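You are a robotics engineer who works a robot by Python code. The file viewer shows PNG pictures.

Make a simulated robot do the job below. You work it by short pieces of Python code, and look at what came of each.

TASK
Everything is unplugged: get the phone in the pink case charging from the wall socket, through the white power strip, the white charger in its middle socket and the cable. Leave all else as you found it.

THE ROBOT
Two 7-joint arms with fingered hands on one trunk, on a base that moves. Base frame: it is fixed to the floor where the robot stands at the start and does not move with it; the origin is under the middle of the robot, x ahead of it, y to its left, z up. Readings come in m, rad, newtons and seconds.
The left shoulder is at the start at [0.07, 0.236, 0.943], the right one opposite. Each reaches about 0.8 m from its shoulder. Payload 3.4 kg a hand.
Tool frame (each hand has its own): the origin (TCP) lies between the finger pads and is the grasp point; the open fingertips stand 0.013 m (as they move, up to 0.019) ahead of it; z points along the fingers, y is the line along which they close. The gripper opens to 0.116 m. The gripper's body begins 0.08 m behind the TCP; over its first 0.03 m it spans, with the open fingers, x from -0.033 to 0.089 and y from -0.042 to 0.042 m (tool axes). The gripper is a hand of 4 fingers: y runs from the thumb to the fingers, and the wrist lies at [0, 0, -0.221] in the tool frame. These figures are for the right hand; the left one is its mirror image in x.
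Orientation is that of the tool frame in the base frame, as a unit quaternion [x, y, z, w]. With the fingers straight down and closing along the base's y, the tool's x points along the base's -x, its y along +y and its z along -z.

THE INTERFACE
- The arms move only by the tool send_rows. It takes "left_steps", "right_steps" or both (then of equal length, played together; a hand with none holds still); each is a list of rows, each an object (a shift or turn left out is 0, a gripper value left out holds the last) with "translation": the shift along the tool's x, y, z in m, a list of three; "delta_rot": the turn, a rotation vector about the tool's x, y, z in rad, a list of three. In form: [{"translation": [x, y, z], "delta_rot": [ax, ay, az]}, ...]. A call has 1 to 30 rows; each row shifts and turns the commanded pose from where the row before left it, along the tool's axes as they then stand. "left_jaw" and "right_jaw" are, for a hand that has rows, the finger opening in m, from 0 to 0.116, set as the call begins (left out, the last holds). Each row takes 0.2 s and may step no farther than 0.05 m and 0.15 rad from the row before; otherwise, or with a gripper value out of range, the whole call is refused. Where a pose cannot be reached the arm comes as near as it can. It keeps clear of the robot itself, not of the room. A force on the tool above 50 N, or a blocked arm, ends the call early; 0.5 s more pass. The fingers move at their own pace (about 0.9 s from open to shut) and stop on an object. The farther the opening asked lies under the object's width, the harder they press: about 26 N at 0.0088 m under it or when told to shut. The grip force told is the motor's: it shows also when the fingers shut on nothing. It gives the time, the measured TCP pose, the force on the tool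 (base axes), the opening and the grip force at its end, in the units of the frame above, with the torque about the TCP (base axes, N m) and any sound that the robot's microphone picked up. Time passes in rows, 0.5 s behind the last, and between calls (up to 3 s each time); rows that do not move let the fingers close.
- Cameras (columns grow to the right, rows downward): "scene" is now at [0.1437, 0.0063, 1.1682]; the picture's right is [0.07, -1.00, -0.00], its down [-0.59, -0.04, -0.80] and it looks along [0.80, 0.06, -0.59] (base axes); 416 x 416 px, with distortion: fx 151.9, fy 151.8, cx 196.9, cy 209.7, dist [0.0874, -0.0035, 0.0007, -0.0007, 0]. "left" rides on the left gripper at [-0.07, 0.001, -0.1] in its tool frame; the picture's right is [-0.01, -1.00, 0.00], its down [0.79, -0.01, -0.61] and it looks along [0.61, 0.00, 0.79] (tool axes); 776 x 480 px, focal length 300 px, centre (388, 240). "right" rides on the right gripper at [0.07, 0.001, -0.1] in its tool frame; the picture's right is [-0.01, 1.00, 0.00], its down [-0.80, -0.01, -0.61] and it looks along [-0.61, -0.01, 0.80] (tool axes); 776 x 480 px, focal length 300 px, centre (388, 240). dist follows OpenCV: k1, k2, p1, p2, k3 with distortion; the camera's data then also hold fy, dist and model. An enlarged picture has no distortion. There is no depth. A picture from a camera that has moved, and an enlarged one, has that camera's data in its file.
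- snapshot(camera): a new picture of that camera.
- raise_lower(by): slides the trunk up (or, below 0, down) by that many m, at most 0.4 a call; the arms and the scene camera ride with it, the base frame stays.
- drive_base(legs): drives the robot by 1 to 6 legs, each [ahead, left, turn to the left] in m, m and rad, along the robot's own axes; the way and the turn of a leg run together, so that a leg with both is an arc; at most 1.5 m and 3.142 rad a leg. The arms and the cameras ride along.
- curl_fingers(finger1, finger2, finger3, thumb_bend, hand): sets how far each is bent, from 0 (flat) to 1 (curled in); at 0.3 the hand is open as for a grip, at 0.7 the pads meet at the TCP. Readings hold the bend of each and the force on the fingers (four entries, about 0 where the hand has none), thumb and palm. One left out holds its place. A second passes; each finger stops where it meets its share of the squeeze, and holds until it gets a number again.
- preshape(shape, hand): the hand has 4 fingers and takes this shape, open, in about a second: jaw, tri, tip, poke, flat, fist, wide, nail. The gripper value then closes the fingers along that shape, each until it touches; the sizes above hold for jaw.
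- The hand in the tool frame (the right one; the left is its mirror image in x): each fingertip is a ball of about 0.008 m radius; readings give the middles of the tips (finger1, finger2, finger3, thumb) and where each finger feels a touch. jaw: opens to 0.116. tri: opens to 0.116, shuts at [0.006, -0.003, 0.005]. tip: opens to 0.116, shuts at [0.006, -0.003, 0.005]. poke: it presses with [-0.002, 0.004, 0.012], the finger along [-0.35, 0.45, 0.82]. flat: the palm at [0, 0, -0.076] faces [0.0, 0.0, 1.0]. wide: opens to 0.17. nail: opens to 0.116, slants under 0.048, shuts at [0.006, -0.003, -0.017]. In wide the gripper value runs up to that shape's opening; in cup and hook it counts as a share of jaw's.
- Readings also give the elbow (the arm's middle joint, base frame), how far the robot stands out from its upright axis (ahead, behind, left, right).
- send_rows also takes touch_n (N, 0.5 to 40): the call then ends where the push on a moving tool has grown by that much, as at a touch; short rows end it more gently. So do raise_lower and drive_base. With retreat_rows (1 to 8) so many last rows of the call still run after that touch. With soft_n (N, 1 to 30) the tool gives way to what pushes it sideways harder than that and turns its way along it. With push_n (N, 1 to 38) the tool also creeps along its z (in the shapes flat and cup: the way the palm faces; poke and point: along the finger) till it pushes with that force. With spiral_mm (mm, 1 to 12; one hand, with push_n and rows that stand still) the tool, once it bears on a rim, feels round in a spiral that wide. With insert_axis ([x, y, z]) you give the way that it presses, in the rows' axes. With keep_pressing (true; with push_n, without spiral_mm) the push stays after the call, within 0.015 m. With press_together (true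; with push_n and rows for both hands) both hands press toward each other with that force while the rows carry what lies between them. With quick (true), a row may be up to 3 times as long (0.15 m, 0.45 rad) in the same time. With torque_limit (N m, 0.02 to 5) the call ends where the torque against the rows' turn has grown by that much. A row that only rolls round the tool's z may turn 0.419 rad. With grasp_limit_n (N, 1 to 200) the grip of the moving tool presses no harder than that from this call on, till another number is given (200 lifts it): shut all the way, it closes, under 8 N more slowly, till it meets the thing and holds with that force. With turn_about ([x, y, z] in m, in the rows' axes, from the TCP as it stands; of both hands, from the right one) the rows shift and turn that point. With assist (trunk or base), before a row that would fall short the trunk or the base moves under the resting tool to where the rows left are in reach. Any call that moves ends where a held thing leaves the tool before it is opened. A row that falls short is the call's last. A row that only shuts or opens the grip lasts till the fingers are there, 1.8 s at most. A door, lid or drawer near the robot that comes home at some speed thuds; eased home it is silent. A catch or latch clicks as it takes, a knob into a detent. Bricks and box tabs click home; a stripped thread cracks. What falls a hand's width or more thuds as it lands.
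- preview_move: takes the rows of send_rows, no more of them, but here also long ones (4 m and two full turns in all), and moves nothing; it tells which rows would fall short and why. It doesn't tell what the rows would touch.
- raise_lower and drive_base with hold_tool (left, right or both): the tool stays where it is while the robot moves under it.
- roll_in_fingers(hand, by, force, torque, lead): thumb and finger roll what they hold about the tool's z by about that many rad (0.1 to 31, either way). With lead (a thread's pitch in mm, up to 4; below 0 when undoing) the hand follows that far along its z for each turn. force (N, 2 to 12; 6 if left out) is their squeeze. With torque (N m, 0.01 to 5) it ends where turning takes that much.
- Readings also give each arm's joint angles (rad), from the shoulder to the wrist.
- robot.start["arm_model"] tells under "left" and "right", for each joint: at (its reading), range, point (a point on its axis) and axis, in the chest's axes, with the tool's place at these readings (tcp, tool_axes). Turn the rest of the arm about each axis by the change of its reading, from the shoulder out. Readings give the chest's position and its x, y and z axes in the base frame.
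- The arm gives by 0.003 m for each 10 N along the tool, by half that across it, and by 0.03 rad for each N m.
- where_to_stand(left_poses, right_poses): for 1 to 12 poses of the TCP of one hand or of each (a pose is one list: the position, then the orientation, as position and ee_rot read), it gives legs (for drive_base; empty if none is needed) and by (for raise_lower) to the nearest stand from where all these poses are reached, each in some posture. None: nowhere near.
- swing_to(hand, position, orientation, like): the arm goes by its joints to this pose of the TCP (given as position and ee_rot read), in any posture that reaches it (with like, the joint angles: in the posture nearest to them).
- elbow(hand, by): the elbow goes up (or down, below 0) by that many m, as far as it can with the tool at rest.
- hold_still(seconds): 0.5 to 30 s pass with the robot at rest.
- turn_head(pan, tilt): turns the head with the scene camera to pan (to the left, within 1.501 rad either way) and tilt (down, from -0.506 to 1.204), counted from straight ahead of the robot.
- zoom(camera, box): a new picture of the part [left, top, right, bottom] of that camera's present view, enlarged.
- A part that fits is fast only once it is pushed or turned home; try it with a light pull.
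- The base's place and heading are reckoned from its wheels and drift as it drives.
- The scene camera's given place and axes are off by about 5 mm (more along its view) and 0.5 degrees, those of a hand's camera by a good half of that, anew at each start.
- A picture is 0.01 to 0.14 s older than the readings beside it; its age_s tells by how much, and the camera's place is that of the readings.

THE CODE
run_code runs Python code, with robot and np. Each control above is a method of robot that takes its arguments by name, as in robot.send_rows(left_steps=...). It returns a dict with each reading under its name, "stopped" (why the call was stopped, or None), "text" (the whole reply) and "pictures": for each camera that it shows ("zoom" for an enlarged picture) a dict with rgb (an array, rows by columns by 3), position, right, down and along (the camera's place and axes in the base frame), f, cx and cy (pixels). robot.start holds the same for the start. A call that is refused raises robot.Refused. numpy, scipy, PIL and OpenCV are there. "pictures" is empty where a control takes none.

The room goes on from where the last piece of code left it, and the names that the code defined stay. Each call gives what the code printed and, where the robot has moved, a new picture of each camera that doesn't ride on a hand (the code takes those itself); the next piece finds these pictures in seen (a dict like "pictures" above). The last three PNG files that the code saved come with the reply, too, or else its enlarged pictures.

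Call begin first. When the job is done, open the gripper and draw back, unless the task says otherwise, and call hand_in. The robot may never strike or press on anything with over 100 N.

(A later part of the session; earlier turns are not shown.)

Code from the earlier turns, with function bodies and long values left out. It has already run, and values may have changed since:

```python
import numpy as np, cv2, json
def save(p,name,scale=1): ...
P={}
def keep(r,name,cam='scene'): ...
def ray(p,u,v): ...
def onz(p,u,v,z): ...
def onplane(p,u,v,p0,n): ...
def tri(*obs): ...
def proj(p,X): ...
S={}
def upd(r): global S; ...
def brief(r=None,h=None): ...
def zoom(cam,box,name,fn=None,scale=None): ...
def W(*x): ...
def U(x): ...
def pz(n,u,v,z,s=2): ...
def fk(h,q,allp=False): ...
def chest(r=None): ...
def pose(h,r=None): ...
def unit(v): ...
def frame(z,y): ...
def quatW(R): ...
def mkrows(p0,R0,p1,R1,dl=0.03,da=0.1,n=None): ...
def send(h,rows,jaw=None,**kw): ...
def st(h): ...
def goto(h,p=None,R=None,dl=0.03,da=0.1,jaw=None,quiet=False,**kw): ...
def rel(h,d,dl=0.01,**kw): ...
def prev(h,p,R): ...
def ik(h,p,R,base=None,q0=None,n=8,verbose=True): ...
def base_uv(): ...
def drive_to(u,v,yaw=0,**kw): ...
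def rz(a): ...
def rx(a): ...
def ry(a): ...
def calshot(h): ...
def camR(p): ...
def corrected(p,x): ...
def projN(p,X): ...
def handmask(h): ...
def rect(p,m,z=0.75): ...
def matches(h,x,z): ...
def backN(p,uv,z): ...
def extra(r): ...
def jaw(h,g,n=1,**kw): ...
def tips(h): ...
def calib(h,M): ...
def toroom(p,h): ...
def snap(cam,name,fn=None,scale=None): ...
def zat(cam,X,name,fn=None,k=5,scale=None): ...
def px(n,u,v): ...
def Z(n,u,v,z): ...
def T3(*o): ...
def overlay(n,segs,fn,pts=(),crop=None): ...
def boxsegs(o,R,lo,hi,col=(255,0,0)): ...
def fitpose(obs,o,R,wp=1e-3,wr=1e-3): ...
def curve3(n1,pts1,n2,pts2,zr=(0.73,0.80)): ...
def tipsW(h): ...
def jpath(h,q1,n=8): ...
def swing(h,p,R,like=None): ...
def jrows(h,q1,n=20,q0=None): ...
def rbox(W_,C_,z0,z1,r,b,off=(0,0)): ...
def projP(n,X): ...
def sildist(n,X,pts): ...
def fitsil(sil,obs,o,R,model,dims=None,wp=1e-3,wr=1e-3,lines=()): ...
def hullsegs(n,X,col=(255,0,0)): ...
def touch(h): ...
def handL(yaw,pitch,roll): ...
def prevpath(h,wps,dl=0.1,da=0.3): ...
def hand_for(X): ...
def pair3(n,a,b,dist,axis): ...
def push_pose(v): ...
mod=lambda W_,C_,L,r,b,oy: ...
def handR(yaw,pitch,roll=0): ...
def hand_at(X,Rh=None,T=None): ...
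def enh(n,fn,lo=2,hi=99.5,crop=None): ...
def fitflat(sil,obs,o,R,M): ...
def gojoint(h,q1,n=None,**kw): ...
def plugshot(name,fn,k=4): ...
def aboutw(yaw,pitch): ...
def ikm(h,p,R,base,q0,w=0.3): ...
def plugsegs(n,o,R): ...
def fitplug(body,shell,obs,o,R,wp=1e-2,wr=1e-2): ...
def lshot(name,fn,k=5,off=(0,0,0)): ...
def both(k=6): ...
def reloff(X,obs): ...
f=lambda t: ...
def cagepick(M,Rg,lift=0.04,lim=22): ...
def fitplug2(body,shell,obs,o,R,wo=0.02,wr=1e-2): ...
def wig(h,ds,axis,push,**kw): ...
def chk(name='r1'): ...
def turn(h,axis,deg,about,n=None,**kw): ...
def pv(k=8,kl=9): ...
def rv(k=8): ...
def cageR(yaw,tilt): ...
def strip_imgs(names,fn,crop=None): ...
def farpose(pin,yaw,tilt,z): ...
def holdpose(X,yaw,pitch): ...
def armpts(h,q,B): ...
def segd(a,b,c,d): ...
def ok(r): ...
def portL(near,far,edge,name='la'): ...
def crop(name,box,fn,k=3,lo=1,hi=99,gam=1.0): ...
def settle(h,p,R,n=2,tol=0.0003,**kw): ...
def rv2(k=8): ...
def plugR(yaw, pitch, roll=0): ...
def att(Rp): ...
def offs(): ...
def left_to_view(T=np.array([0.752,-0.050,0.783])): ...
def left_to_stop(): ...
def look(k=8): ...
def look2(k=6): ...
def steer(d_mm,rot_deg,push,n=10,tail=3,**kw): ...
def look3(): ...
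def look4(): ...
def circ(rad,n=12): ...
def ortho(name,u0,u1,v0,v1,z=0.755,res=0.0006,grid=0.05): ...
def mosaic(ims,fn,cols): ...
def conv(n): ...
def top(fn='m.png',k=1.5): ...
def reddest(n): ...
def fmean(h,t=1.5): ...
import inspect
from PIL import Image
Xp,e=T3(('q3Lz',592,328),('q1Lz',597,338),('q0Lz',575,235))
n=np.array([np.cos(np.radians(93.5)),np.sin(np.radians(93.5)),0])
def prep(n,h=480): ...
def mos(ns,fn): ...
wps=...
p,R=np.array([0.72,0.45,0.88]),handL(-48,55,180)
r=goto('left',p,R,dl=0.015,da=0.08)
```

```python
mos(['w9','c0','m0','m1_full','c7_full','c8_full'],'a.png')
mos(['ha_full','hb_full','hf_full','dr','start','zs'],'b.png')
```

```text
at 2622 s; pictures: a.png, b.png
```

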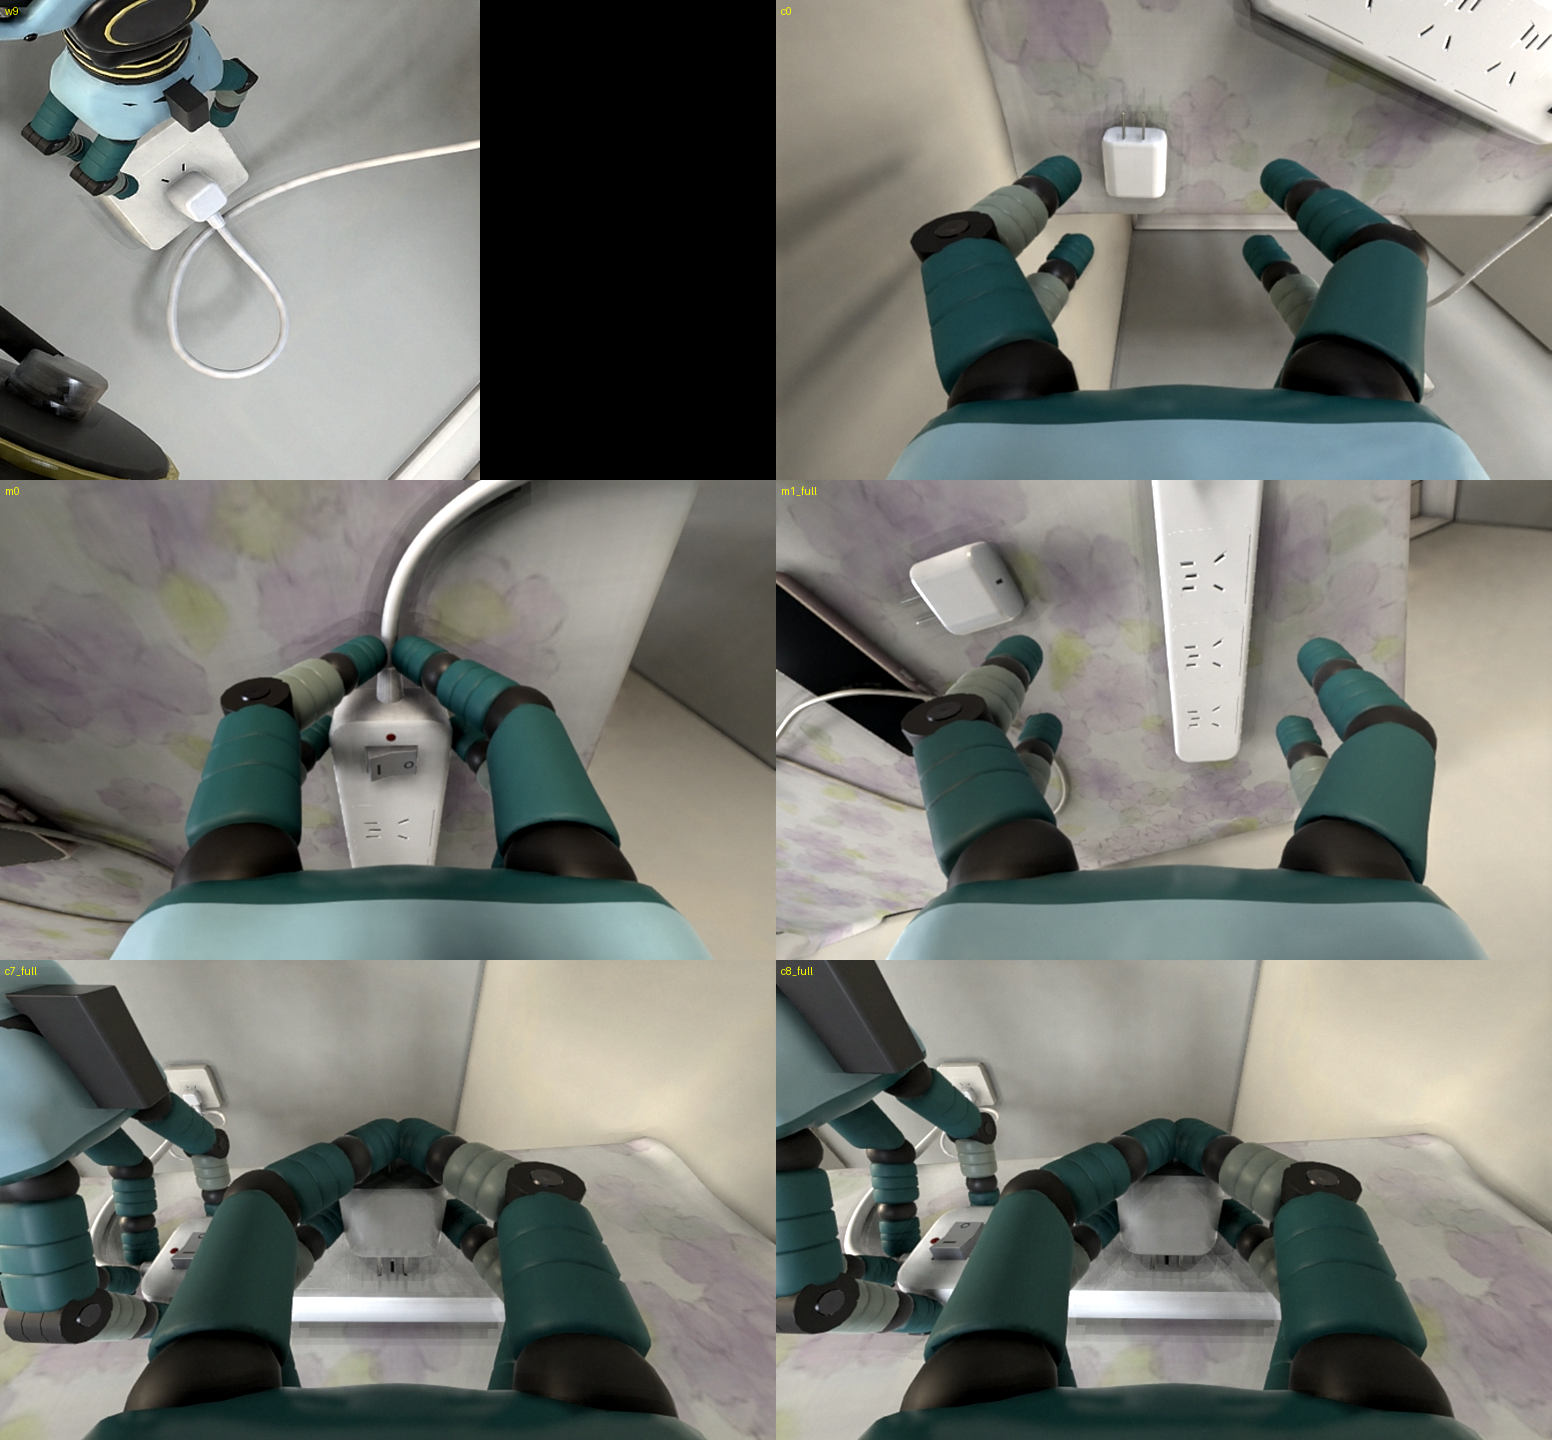

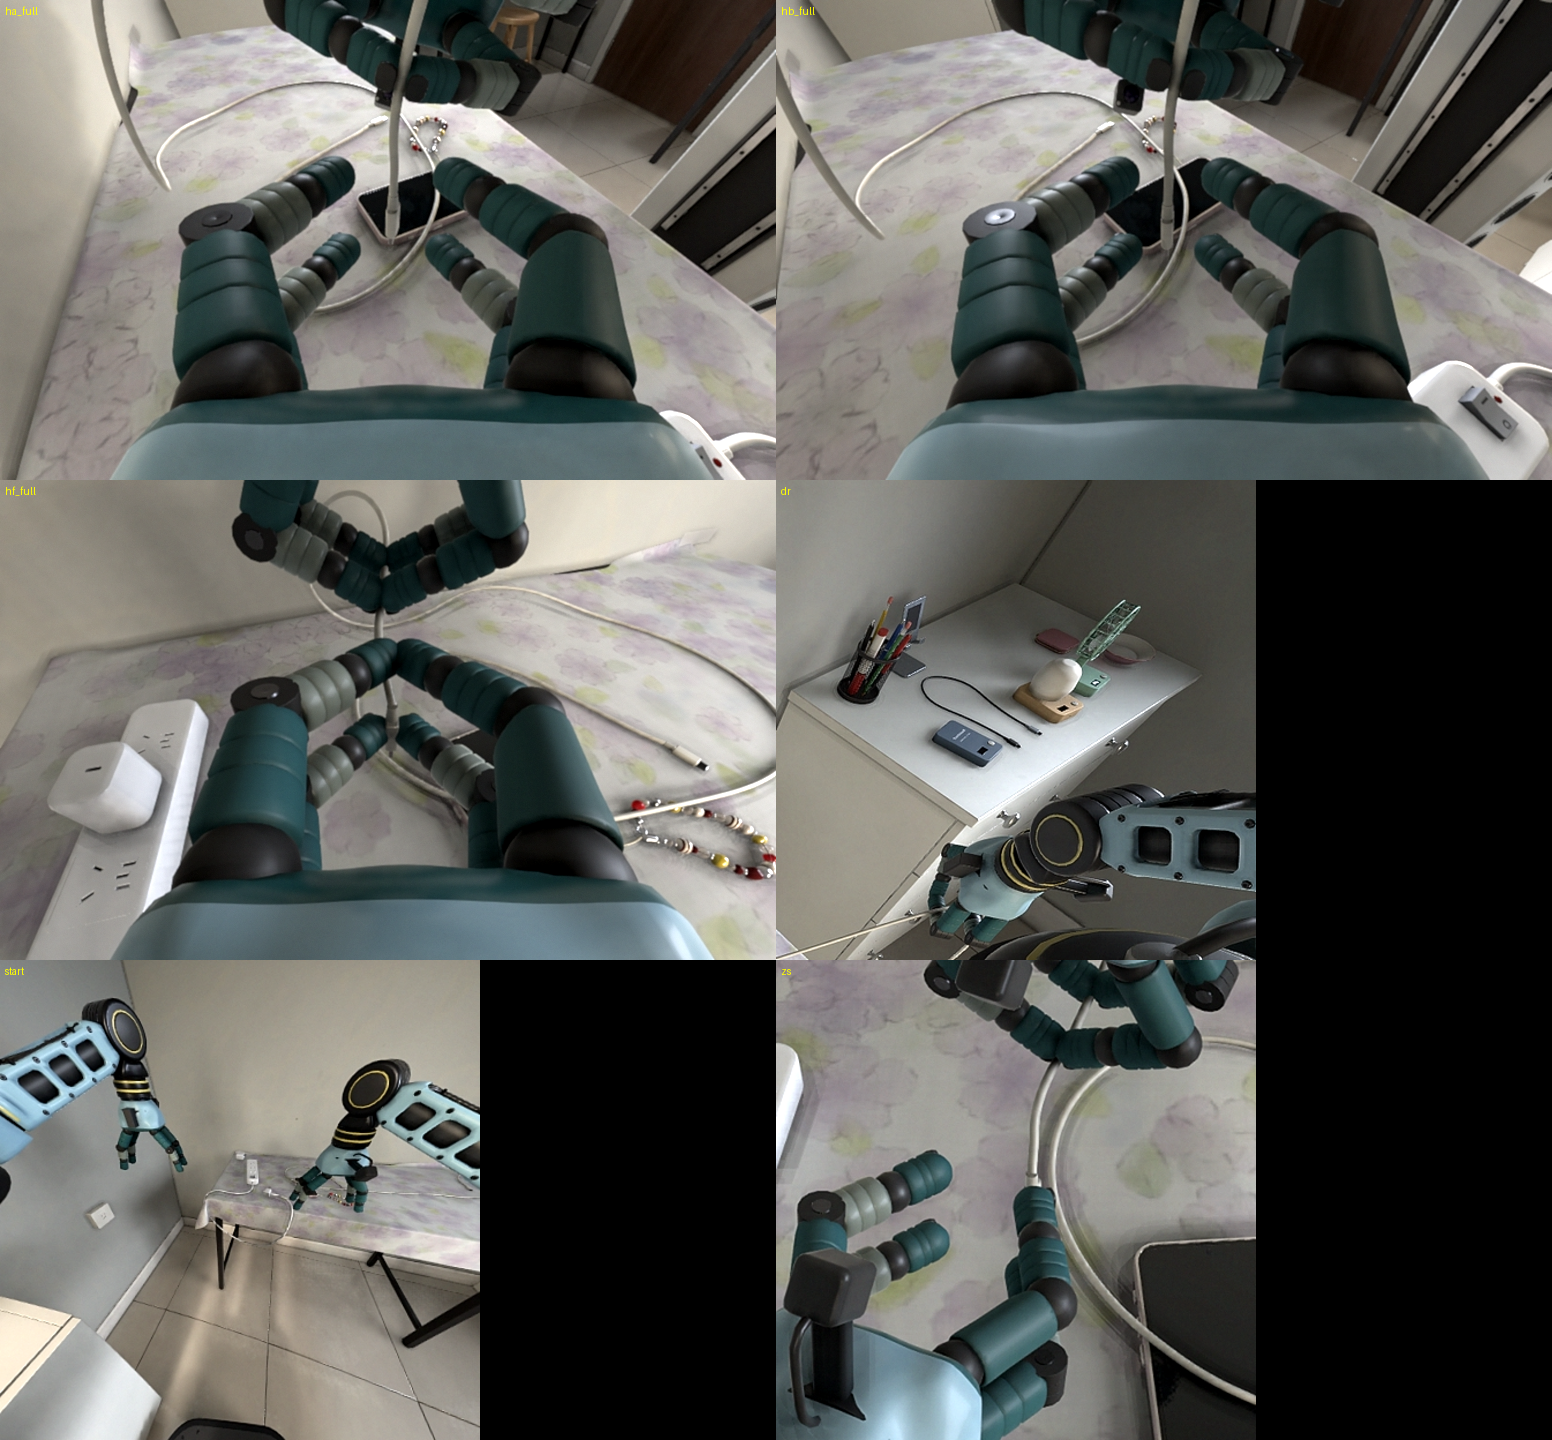

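```python
zat('scene',np.array([0.867,-0.106,0.76]),'q7s',None,k=4)
a=P['q7s']['rgb'].astype(float); a=np.clip(a/70,0,1)**0.8*255
Image.fromarray(a.astype(np.uint8)).resize((832,832),Image.LANCZOS).save('a.png')
a=P['dr']['rgb'].astype(float); a=np.clip(a/np.percentile(a,99),0,1)**0.8*255
Image.fromarray(a.astype(np.uint8)).crop((30,70,380,290)).resize((1400,880),Image.LANCZOS).save('b.png')
a=P['lp']['rgb'].astype(float); a=np.clip(a/70,0,1)**0.8*255
Image.fromarray(a.astype(np.uint8)).resize((1164,720),Image.LANCZOS).save('c.png')
print(P['lp']['position'],P['lp']['along'],P['dr']['position'],P['dr']['along'])
```

```text
[1.0062 0.0258 0.9274] [-0.3307 -0.3241 -0.8864] [ 0.5609 -0.1692  1.5976] [ 0.4613 -0.2781 -0.8425]
at 2622 s; pictures: a.png, b.png, c.png
```

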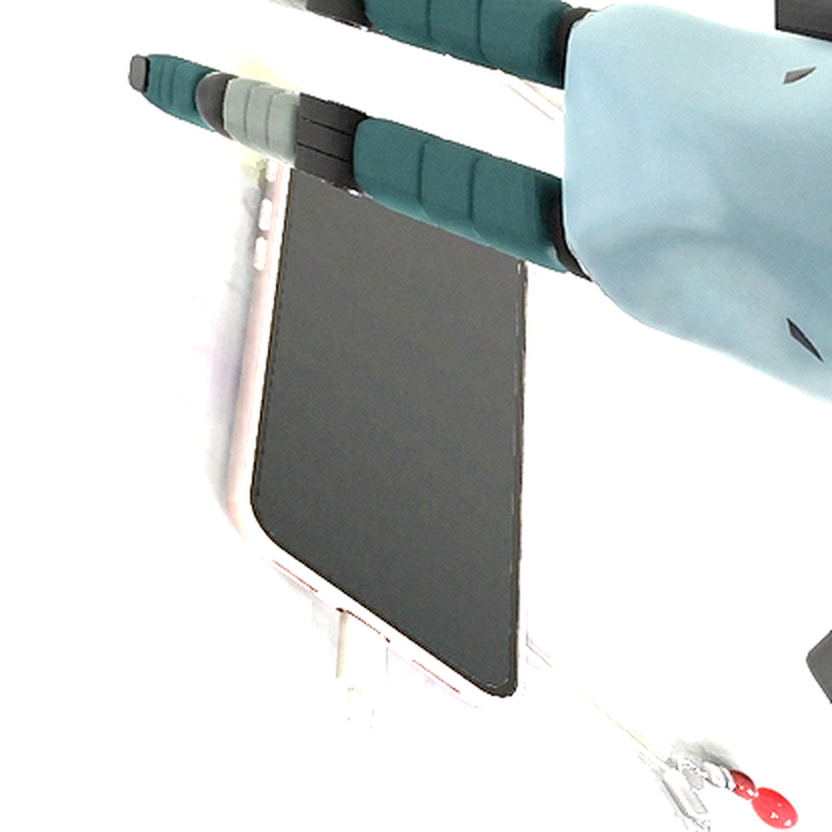

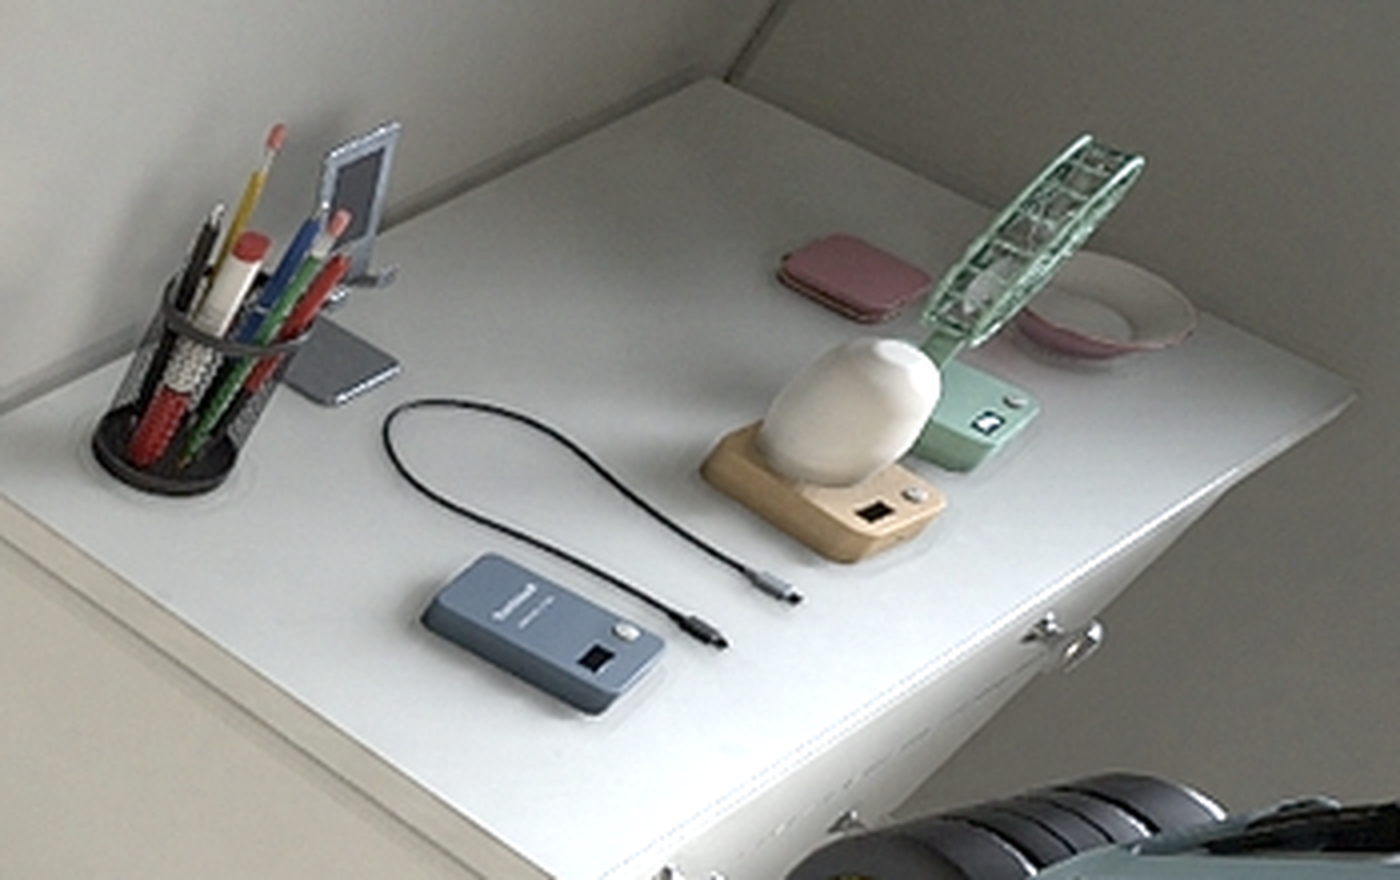

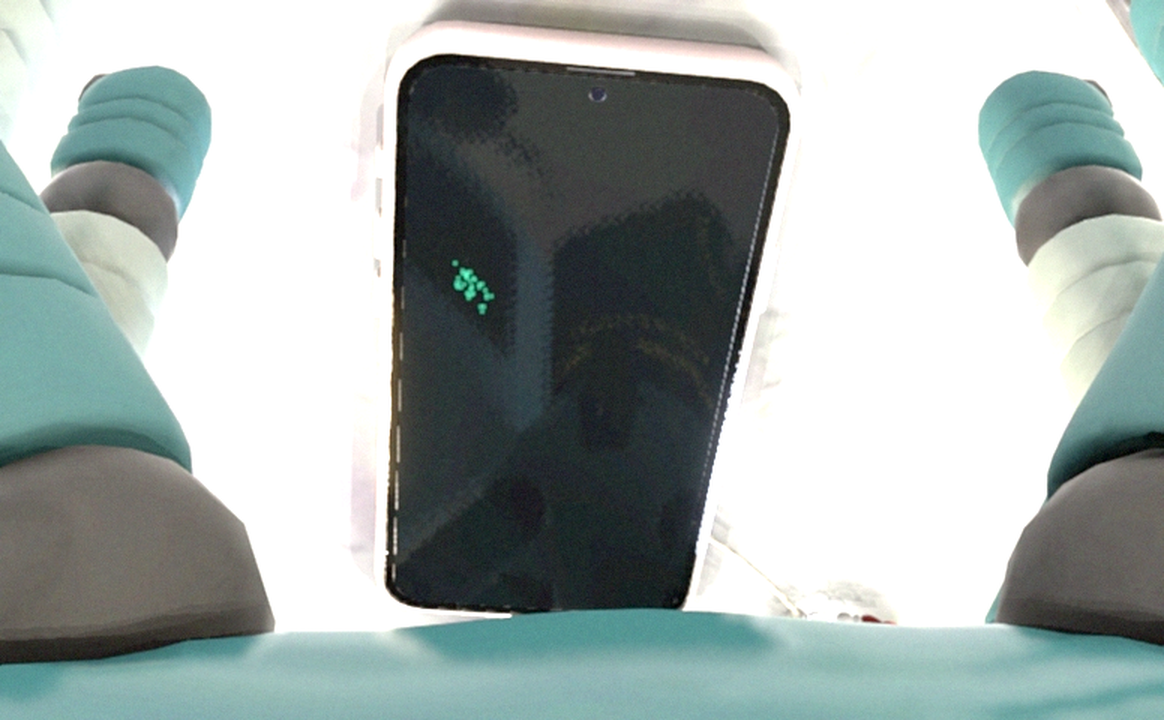

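```python
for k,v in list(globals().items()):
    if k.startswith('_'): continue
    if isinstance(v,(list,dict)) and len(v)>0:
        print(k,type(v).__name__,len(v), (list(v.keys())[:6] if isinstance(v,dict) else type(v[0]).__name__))
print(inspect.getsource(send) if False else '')
print(S.keys())
print(r['text'])
```

```text
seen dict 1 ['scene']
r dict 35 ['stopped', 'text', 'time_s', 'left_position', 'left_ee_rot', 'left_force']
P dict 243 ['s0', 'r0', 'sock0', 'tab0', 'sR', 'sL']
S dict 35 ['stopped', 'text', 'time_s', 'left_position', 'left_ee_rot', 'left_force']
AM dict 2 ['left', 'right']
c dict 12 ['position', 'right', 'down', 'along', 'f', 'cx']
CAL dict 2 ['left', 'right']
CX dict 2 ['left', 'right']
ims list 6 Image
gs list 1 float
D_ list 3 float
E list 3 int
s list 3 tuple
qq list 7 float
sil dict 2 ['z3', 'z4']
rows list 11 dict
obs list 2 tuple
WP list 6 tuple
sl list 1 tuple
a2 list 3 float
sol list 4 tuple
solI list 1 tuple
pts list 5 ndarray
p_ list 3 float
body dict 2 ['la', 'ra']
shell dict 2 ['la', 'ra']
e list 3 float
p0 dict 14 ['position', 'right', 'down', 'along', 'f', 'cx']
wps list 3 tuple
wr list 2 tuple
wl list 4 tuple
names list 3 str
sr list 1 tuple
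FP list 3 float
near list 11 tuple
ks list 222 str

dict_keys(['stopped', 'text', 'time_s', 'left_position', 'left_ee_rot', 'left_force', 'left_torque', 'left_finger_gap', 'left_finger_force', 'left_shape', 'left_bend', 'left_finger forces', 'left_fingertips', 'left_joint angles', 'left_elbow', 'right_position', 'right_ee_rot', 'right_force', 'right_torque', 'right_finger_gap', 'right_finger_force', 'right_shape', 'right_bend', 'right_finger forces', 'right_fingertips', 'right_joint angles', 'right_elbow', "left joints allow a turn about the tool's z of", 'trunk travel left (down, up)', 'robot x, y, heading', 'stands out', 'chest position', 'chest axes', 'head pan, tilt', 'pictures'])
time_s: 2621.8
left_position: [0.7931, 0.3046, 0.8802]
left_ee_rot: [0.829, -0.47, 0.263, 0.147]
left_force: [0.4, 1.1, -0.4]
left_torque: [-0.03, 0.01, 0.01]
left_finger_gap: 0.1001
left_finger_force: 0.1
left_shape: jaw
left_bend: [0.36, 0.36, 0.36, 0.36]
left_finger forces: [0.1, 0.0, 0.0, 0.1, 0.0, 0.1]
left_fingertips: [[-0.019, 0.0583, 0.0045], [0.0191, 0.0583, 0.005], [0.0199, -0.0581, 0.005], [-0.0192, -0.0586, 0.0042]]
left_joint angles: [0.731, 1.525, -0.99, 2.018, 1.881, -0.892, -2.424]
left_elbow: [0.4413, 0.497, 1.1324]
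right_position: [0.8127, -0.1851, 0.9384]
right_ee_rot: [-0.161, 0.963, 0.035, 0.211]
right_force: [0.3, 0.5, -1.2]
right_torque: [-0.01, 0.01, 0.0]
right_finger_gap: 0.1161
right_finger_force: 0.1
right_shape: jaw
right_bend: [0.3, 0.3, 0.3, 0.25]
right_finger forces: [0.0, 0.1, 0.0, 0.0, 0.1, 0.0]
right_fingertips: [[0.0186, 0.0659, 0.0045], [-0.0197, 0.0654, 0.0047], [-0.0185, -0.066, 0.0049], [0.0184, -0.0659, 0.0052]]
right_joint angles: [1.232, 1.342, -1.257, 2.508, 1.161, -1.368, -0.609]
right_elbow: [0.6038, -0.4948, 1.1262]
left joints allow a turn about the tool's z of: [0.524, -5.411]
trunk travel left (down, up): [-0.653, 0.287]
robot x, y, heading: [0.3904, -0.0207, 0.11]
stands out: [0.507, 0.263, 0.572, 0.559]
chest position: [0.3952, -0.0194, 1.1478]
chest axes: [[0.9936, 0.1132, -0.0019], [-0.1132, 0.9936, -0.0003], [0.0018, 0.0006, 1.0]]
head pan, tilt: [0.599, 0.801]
at 2622 s; pictures: none, as the robot has not moved
```

```python
print({k:v for k,v in P['dr'].items() if k!='rgb'})
sc=P['dr'].get('scale',2)
u_,v_=30+988/4,70+423/4
for z in (0.75,0.85,0.95):
    print(z, Z('dr',u_*sc,v_*sc,z))
r=robot.turn_head(pan=-1.3,tilt=0.35); upd(r)
snap('scene','q8','a.png',scale=2)
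```

```text
{'position': array([ 0.5609, -0.1692,  1.5976]), 'right': array([-0.5163, -0.8565, -0.0001]), 'down': array([-0.7216,  0.435 , -0.5387]), 'along': array([ 0.4613, -0.2781, -0.8425]), 'f': 516.6, 'cx': -218.4, 'cy': 398.4, 'age_s': 0.035, 'cam': 'scene', 's': 2}
0.75 [ 0.9469 -1.9565  0.75  ]
0.85 [ 0.9013 -1.7457  0.85  ]
0.95 [ 0.8558 -1.5348  0.95  ]
at 2624 s; pictures: scene, a.png
```

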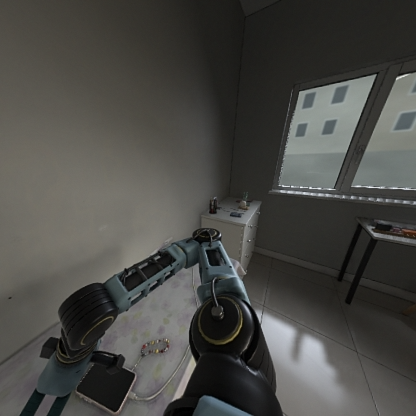

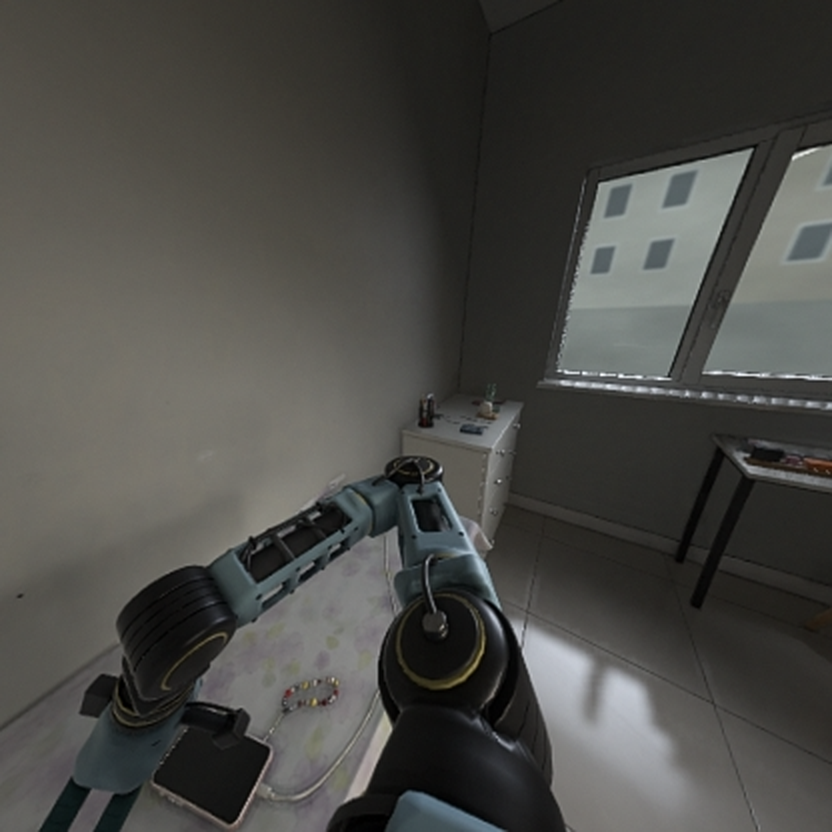

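```python
for nm,(u,v) in {'leg1':(697,606),'leg2':(680,560),'dresser_far':(506,505),'dresser_near':(485,560),'skirt':(600,540)}.items():
    print(nm, Z('q8',u,v,0.0))
r=robot.turn_head(pan=-1.5,tilt=0.7); upd(r)
snap('scene','q9','a.png',scale=2)
r=robot.turn_head(pan=1.5,tilt=0.3); upd(r)
snap('scene','q10','b.png',scale=2)
```

```text
leg1 [-0.0833 -1.8254  0.    ]
leg2 [-0.0717 -2.1602  0.    ]
dresser_far [ 0.8592 -2.1194  0.    ]
dresser_near [ 0.8274 -1.5051  0.    ]
skirt [ 0.2896 -2.0849  0.    ]
at 2628 s; pictures: scene, a.png, b.png
```

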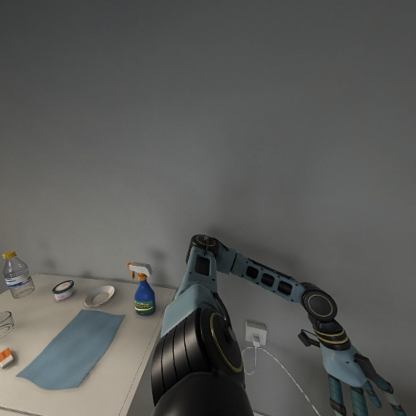

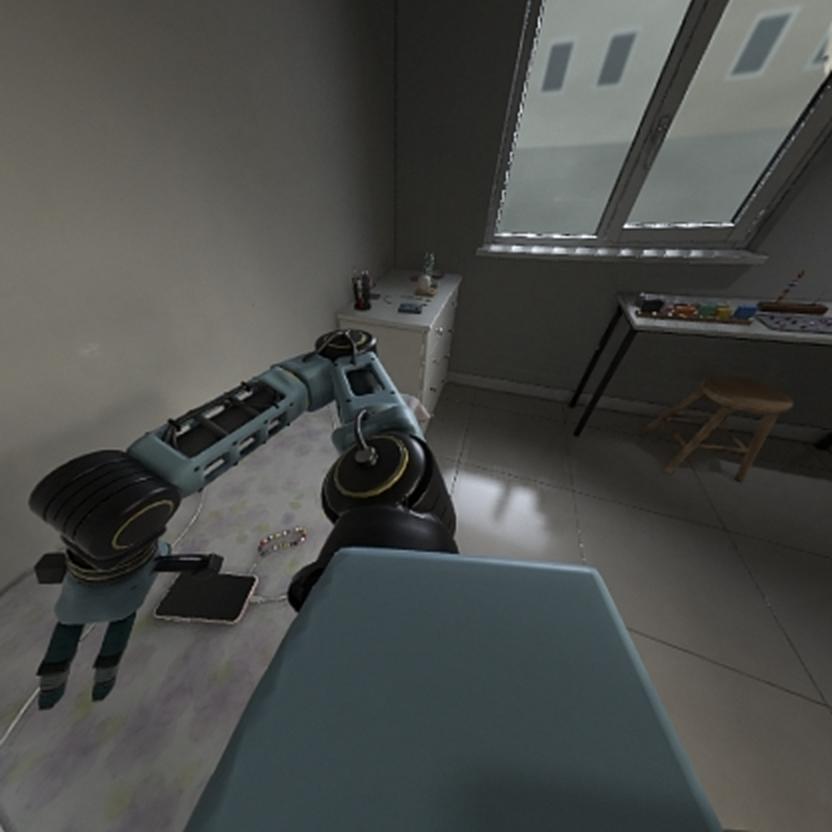

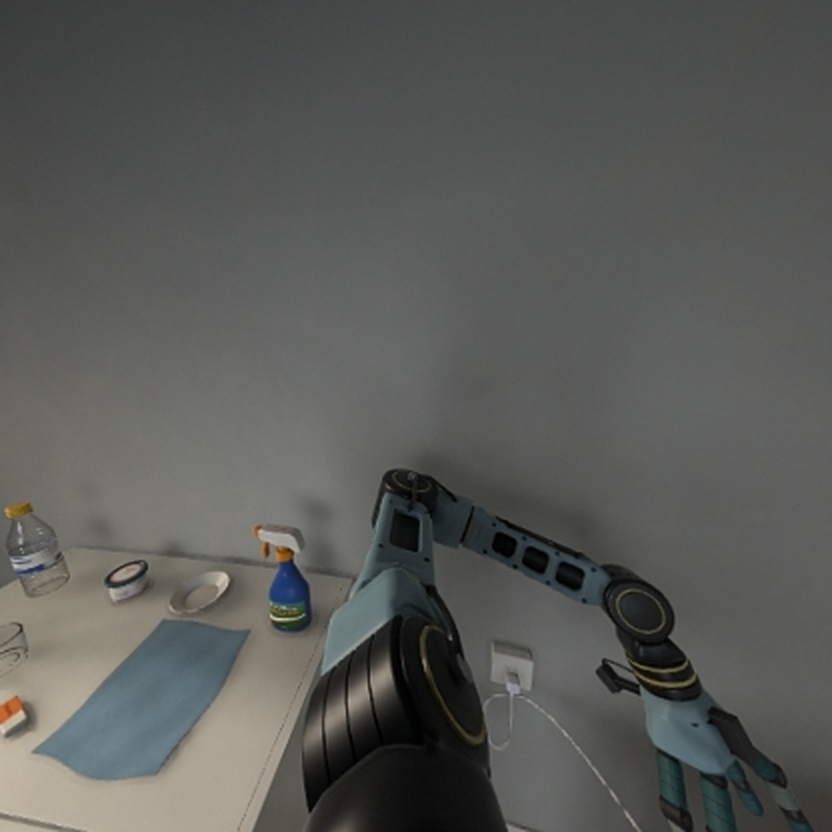

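```python
r=robot.turn_head(pan=0.3,tilt=0.8); upd(r)
wps=[(np.array([0.62,0.52,0.85]),handL(-25,78,180)),(np.array([0.53,0.57,0.76]),handL(15,78,180)),(np.array([0.54,0.60,0.68]),handL(60,58,180)),(np.array([0.562,0.635,0.612]),handL(93.5,40,180))]
prevpath('left',wps)
for i,(p,R) in enumerate(wps):
    r=goto('left',p,R,dl=0.015,da=0.08,jaw=0.046); print(U(np.array(S['left_elbow'])))
    if not ok(r): break
snap('left','q3L','a.png')
zat('left',Xp,'q11','b.png',k=3); enh('q11','b.png')
```

```text
11 every row is in reach
left p [0.6208 0.5198 0.8482] z [ 0.185 -0.091 -0.978] y [-0.422 -0.906  0.004] F [0.3 0.4 0.5] T [ 0.03 -0.04 -0.01] gap 0.0454 gf 0.0 ff [0.1, 0.1, 0.0, 0.0, 0.0, 0.0] j [0.649, 1.775, -1.016, 2.19, 1.566, -0.986, -1.862]
   err [ 0.0008 -0.0002 -0.0018] [-0.003  0.003  0.   ]
[0.296  0.5578 1.1802]
left p [0.5296 0.5689 0.7613] z [ 0.205  0.048 -0.978] y [ 0.264 -0.964  0.008] F [-0.3  0.4 -1.1] T [ 0.    0.   -0.02] gap 0.0454 gf 0.1 ff [0.0, 0.0, 0.1, 0.1, 0.0, 0.0] j [0.55, 1.906, -1.374, 2.168, 1.218, -0.56, -1.115]
   err [-0.0004 -0.0011  0.0013] [-0.007 -0.005  0.006]
[0.2775 0.5489 1.2032]
left p [0.5398 0.6004 0.6801] z [ 0.263  0.462 -0.847] y [ 0.867 -0.498 -0.002] F [-0.5 -0.4  0. ] T [0.02 0.   0.03] gap 0.0454 gf 0.0 ff [0.0, 0.1, 0.0, 0.1, 0.0, 0.0] j [0.682, 1.553, -1.758, 2.035, 0.077, -0.85, 0.588]
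   err [-0.0002  0.0004  0.0001] [0.003 0.001 0.002]
[0.3202 0.5667 1.1191]
left p [0.5624 0.6348 0.613 ] z [-0.041  0.766 -0.642] y [0.998 0.057 0.004] F [ 0.2  0.1 -0.7] T [ 0.    0.05 -0.01] gap 0.0454 gf 0.1 ff [0.1, 0.1, 0.1, 0.0, 0.1, 0.1] j [0.642, 1.012, -1.731, 1.504, 0.215, -1.33, 1.04]
   err [ 0.0004 -0.0002  0.001 ] [ 0.001 -0.004 -0.004]
[0.4138 0.5372 1.008 ]
at 2640 s; pictures: scene, a.png, b.png
```

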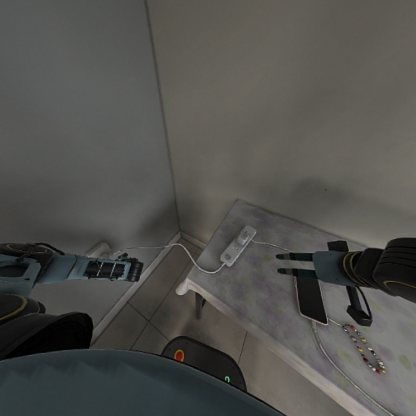

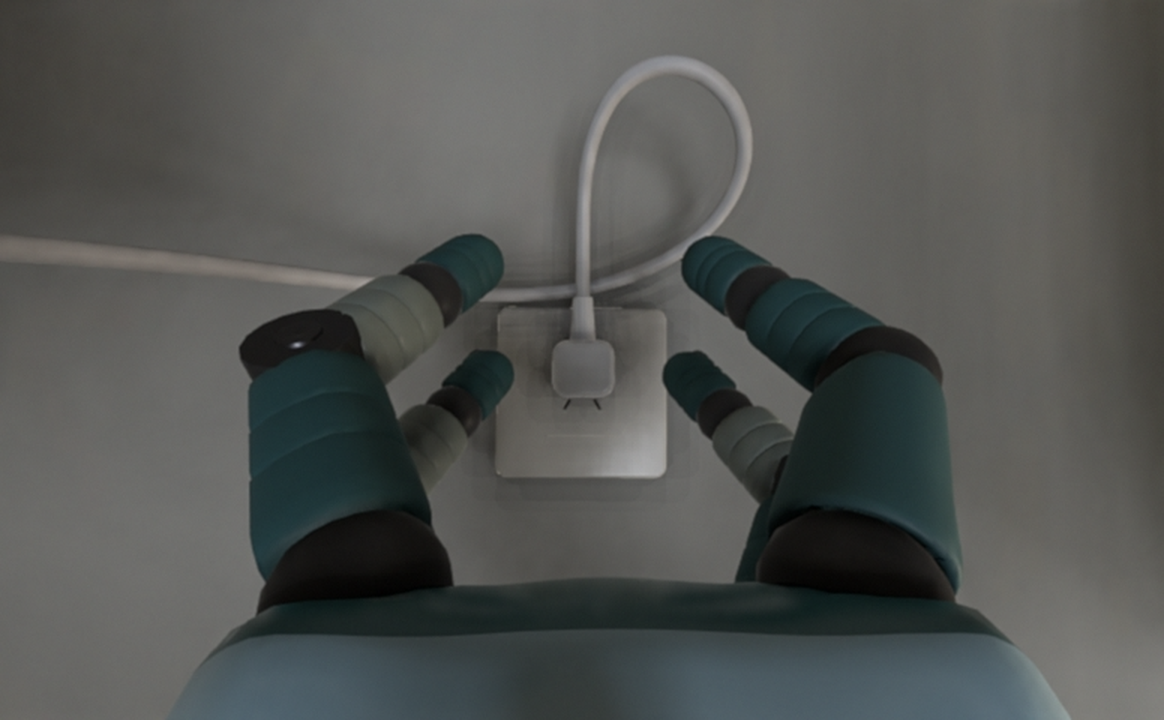

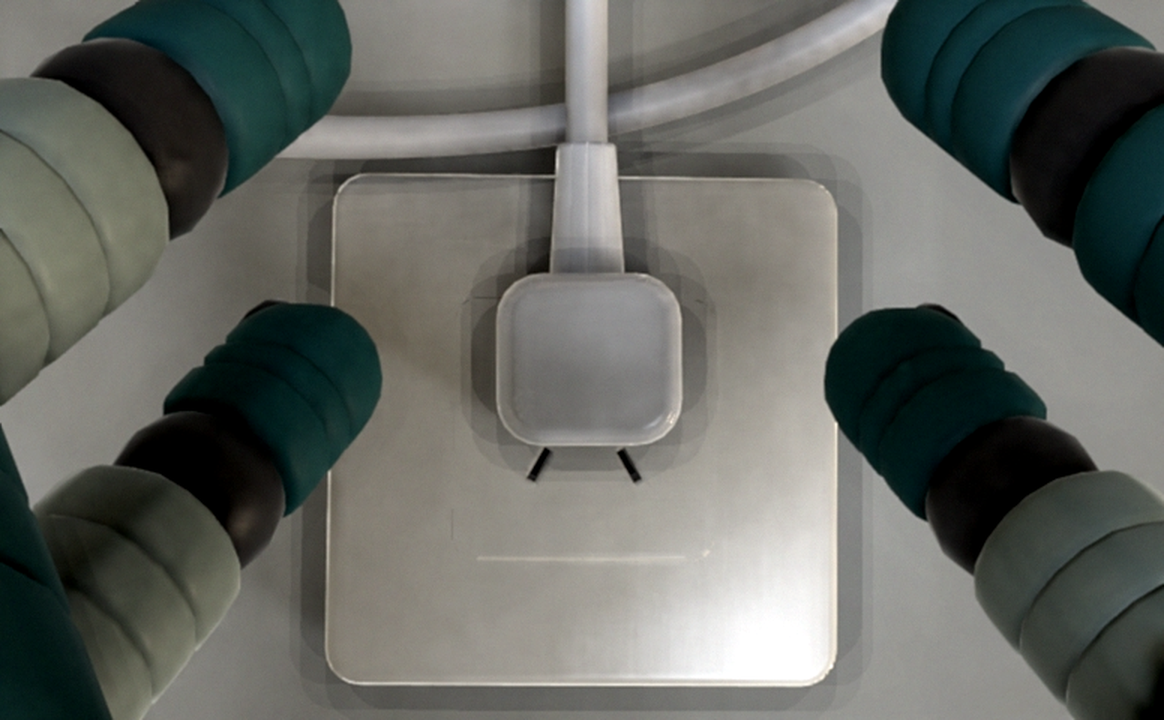

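```python
R=handL(93.5,40,180)
r=goto('left',np.array([0.5600,0.680,0.6095]),R,dl=0.01,touch_n=4)
zat('left',Xp,'q12a','a.png',k=3); enh('q12a','a.png')
r=goto('left',np.array([0.5585,0.7055,0.6095]),R,dl=0.003,touch_n=3)
zat('left',Xp,'q12','b.png',k=3); enh('q12','b.png')
```

```text
left p [0.5595 0.681  0.6092] z [-0.041  0.767 -0.641] y [0.999 0.054 0.001] F [-0.3  0.6 -0.3] T [-0.02 -0.    0.  ] gap 0.0454 gf 0.0 ff [0.0, 0.0, 0.1, 0.0, 0.1, 0.0] j [0.642, 1.031, -1.712, 1.381, 0.223, -1.199, 0.986]
   err [-0.0005  0.001  -0.0003] [ 0.003 -0.001 -0.007]
left p [0.5588 0.707  0.6099] z [-0.052  0.769 -0.637] y [ 0.998  0.066 -0.001] F [-0.6 -0.   0.3] T [-0.01 -0.01 -0.01] gap 0.0454 gf 0.0 ff [0.0, 0.0, 0.0, 0.0, 0.0, 0.0] j [0.644, 1.033, -1.698, 1.304, 0.241, -1.131, 0.951]
   err [0.0003 0.0015 0.0004] [0.007 0.002 0.005]
at 2645 s; pictures: scene, a.png, b.png
```

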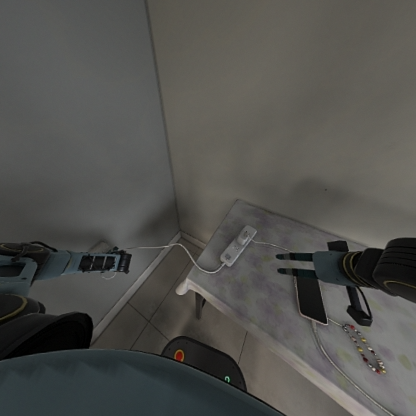

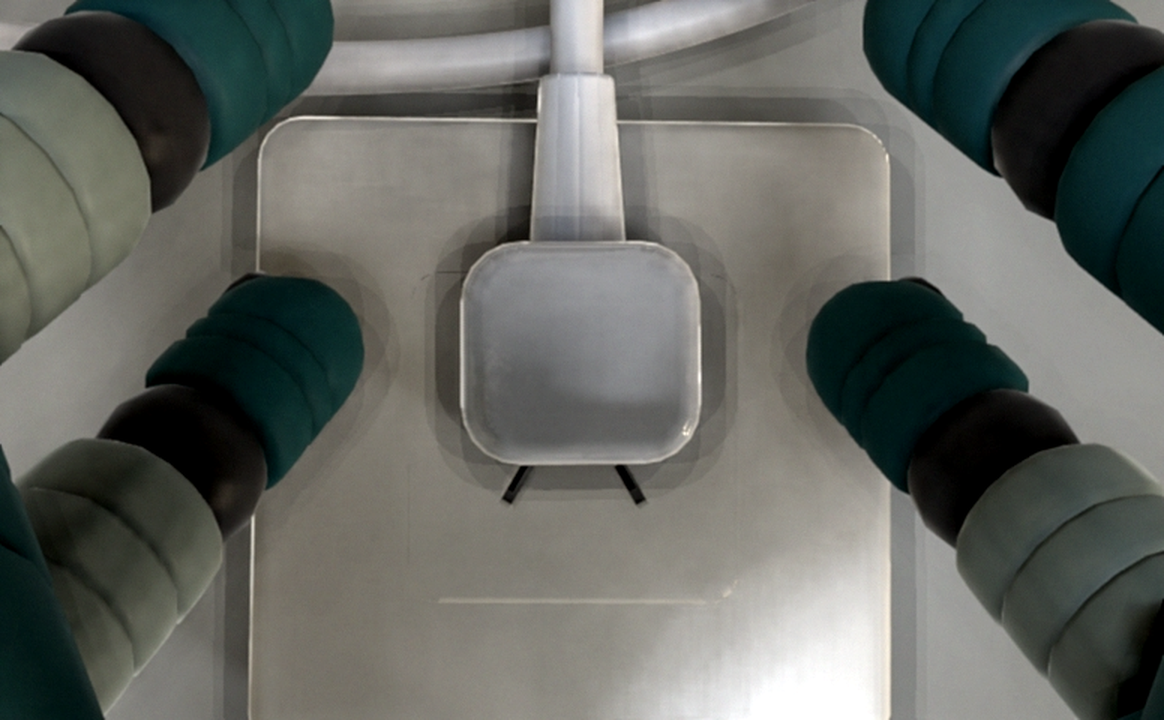

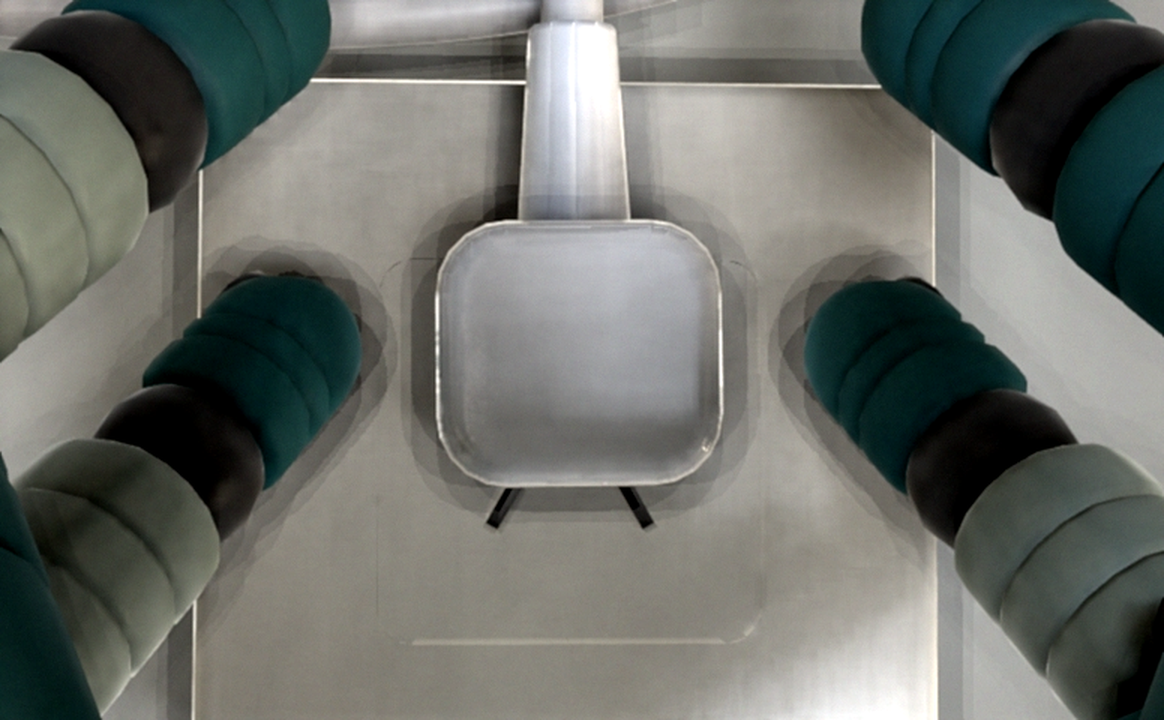

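```python
def snd(r):
    return [l for l in r['text'].split('\n') if any(w in l.lower() for w in ('sound','hear','click','snap','microph'))]
r=jaw('left',0.017,6,grasp_limit_n=24); print(snd(r))
print(fmean('left'))
pg=pose('left')[0].copy()
for i in range(10):
    r=rel('left',-n*0.0007,dl=0.0007,quiet=True)
    s_=snd(r)
    F,T=fmean('left'); p=pose('left')[0]
    print('>>',i,round(float((p-pg)@n)*1000,2),np.round(F,1),r['stopped'],s_)
    if F@n>6 or r['stopped']: break
zat('left',Xp,'q13','b.png',k=3); enh('q13','b.png')
```

```text
[]
(array([ 1.12, -0.5 , -0.8 ]), array([-0.022,  0.006, -0.04 ]))
left p [0.5589 0.7066 0.6098] z [-0.052  0.768 -0.639] y [ 0.998  0.064 -0.004] F [0.3 2.3 0.1] T [-0.07 -0.05 -0.06] gap 0.0202 gf 10.5 ff [0.1, 9.6, 9.6, 0.0, 0.0, 0.0] j [0.644, 1.033, -1.698, 1.306, 0.241, -1.133, 0.949]
>> 0 -0.27 [-0.2  2.1 -0.6] None []
left p [0.558  0.7066 0.6096] z [-0.049  0.768 -0.638] y [ 0.998  0.063 -0.001] F [ 1.   3.3 -0.2] T [-0.03  0.03 -0.03] gap 0.0204 gf 9.2 ff [0.0, 9.3, 8.3, 0.0, 0.1, 0.0] j [0.644, 1.035, -1.698, 1.309, 0.239, -1.134, 0.951]
>> 1 -2.42 [1.5 0.7 1.9] None []
left p [0.5593 0.7045 0.6097] z [-0.051  0.768 -0.639] y [ 0.998  0.063 -0.004] F [ 1.8  1.7 -0.3] T [-0.02  0.04  0.01] gap 0.0178 gf 0.1 ff [0.1, 7.3, 5.1, 0.0, 0.1, 0.1] j [0.644, 1.037, -1.698, 1.314, 0.239, -1.138, 0.951]
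>> 2 -1.96 [ 2.5  2.5 -1. ] None []
left p [0.5596 0.7051 0.6089] z [-0.051  0.768 -0.639] y [ 0.998  0.063 -0.004] F [ 3.   3.6 -0.4] T [-0.07  0.07 -0.06] gap 0.0183 gf 0.1 ff [0.1, 14.2, 11.1, 0.0, 0.0, 0.1] j [0.644, 1.035, -1.698, 1.312, 0.239, -1.138, 0.951]
>> 3 -1.89 [ 2.6  5.  -0.6] None []
left p [0.5599 0.705  0.609 ] z [-0.051  0.768 -0.639] y [ 0.998  0.063 -0.004] F [ 3.1  5.1 -0.7] T [-0.06  0.03 -0.04] gap 0.0181 gf 0.1 ff [0.0, 18.7, 16.0, 0.0, 0.0, 0.0] j [0.644, 1.035, -1.698, 1.312, 0.239, -1.138, 0.951]
>> 4 -1.98 [2.  4.6 0.6] None []
left p [0.5597 0.7049 0.6089] z [-0.051  0.768 -0.639] y [ 0.998  0.063 -0.004] F [2.7 6.7 0.2] T [-0.06 -0.02 -0.08] gap 0.0177 gf 0.0 ff [0.0, 23.8, 20.6, 0.0, 0.1, 0.0] j [0.644, 1.037, -1.696, 1.316, 0.237, -1.14, 0.951]
>> 5 -2.04 [2.2 6.7 1.1] None []
at 2664 s; pictures: scene, b.png
```

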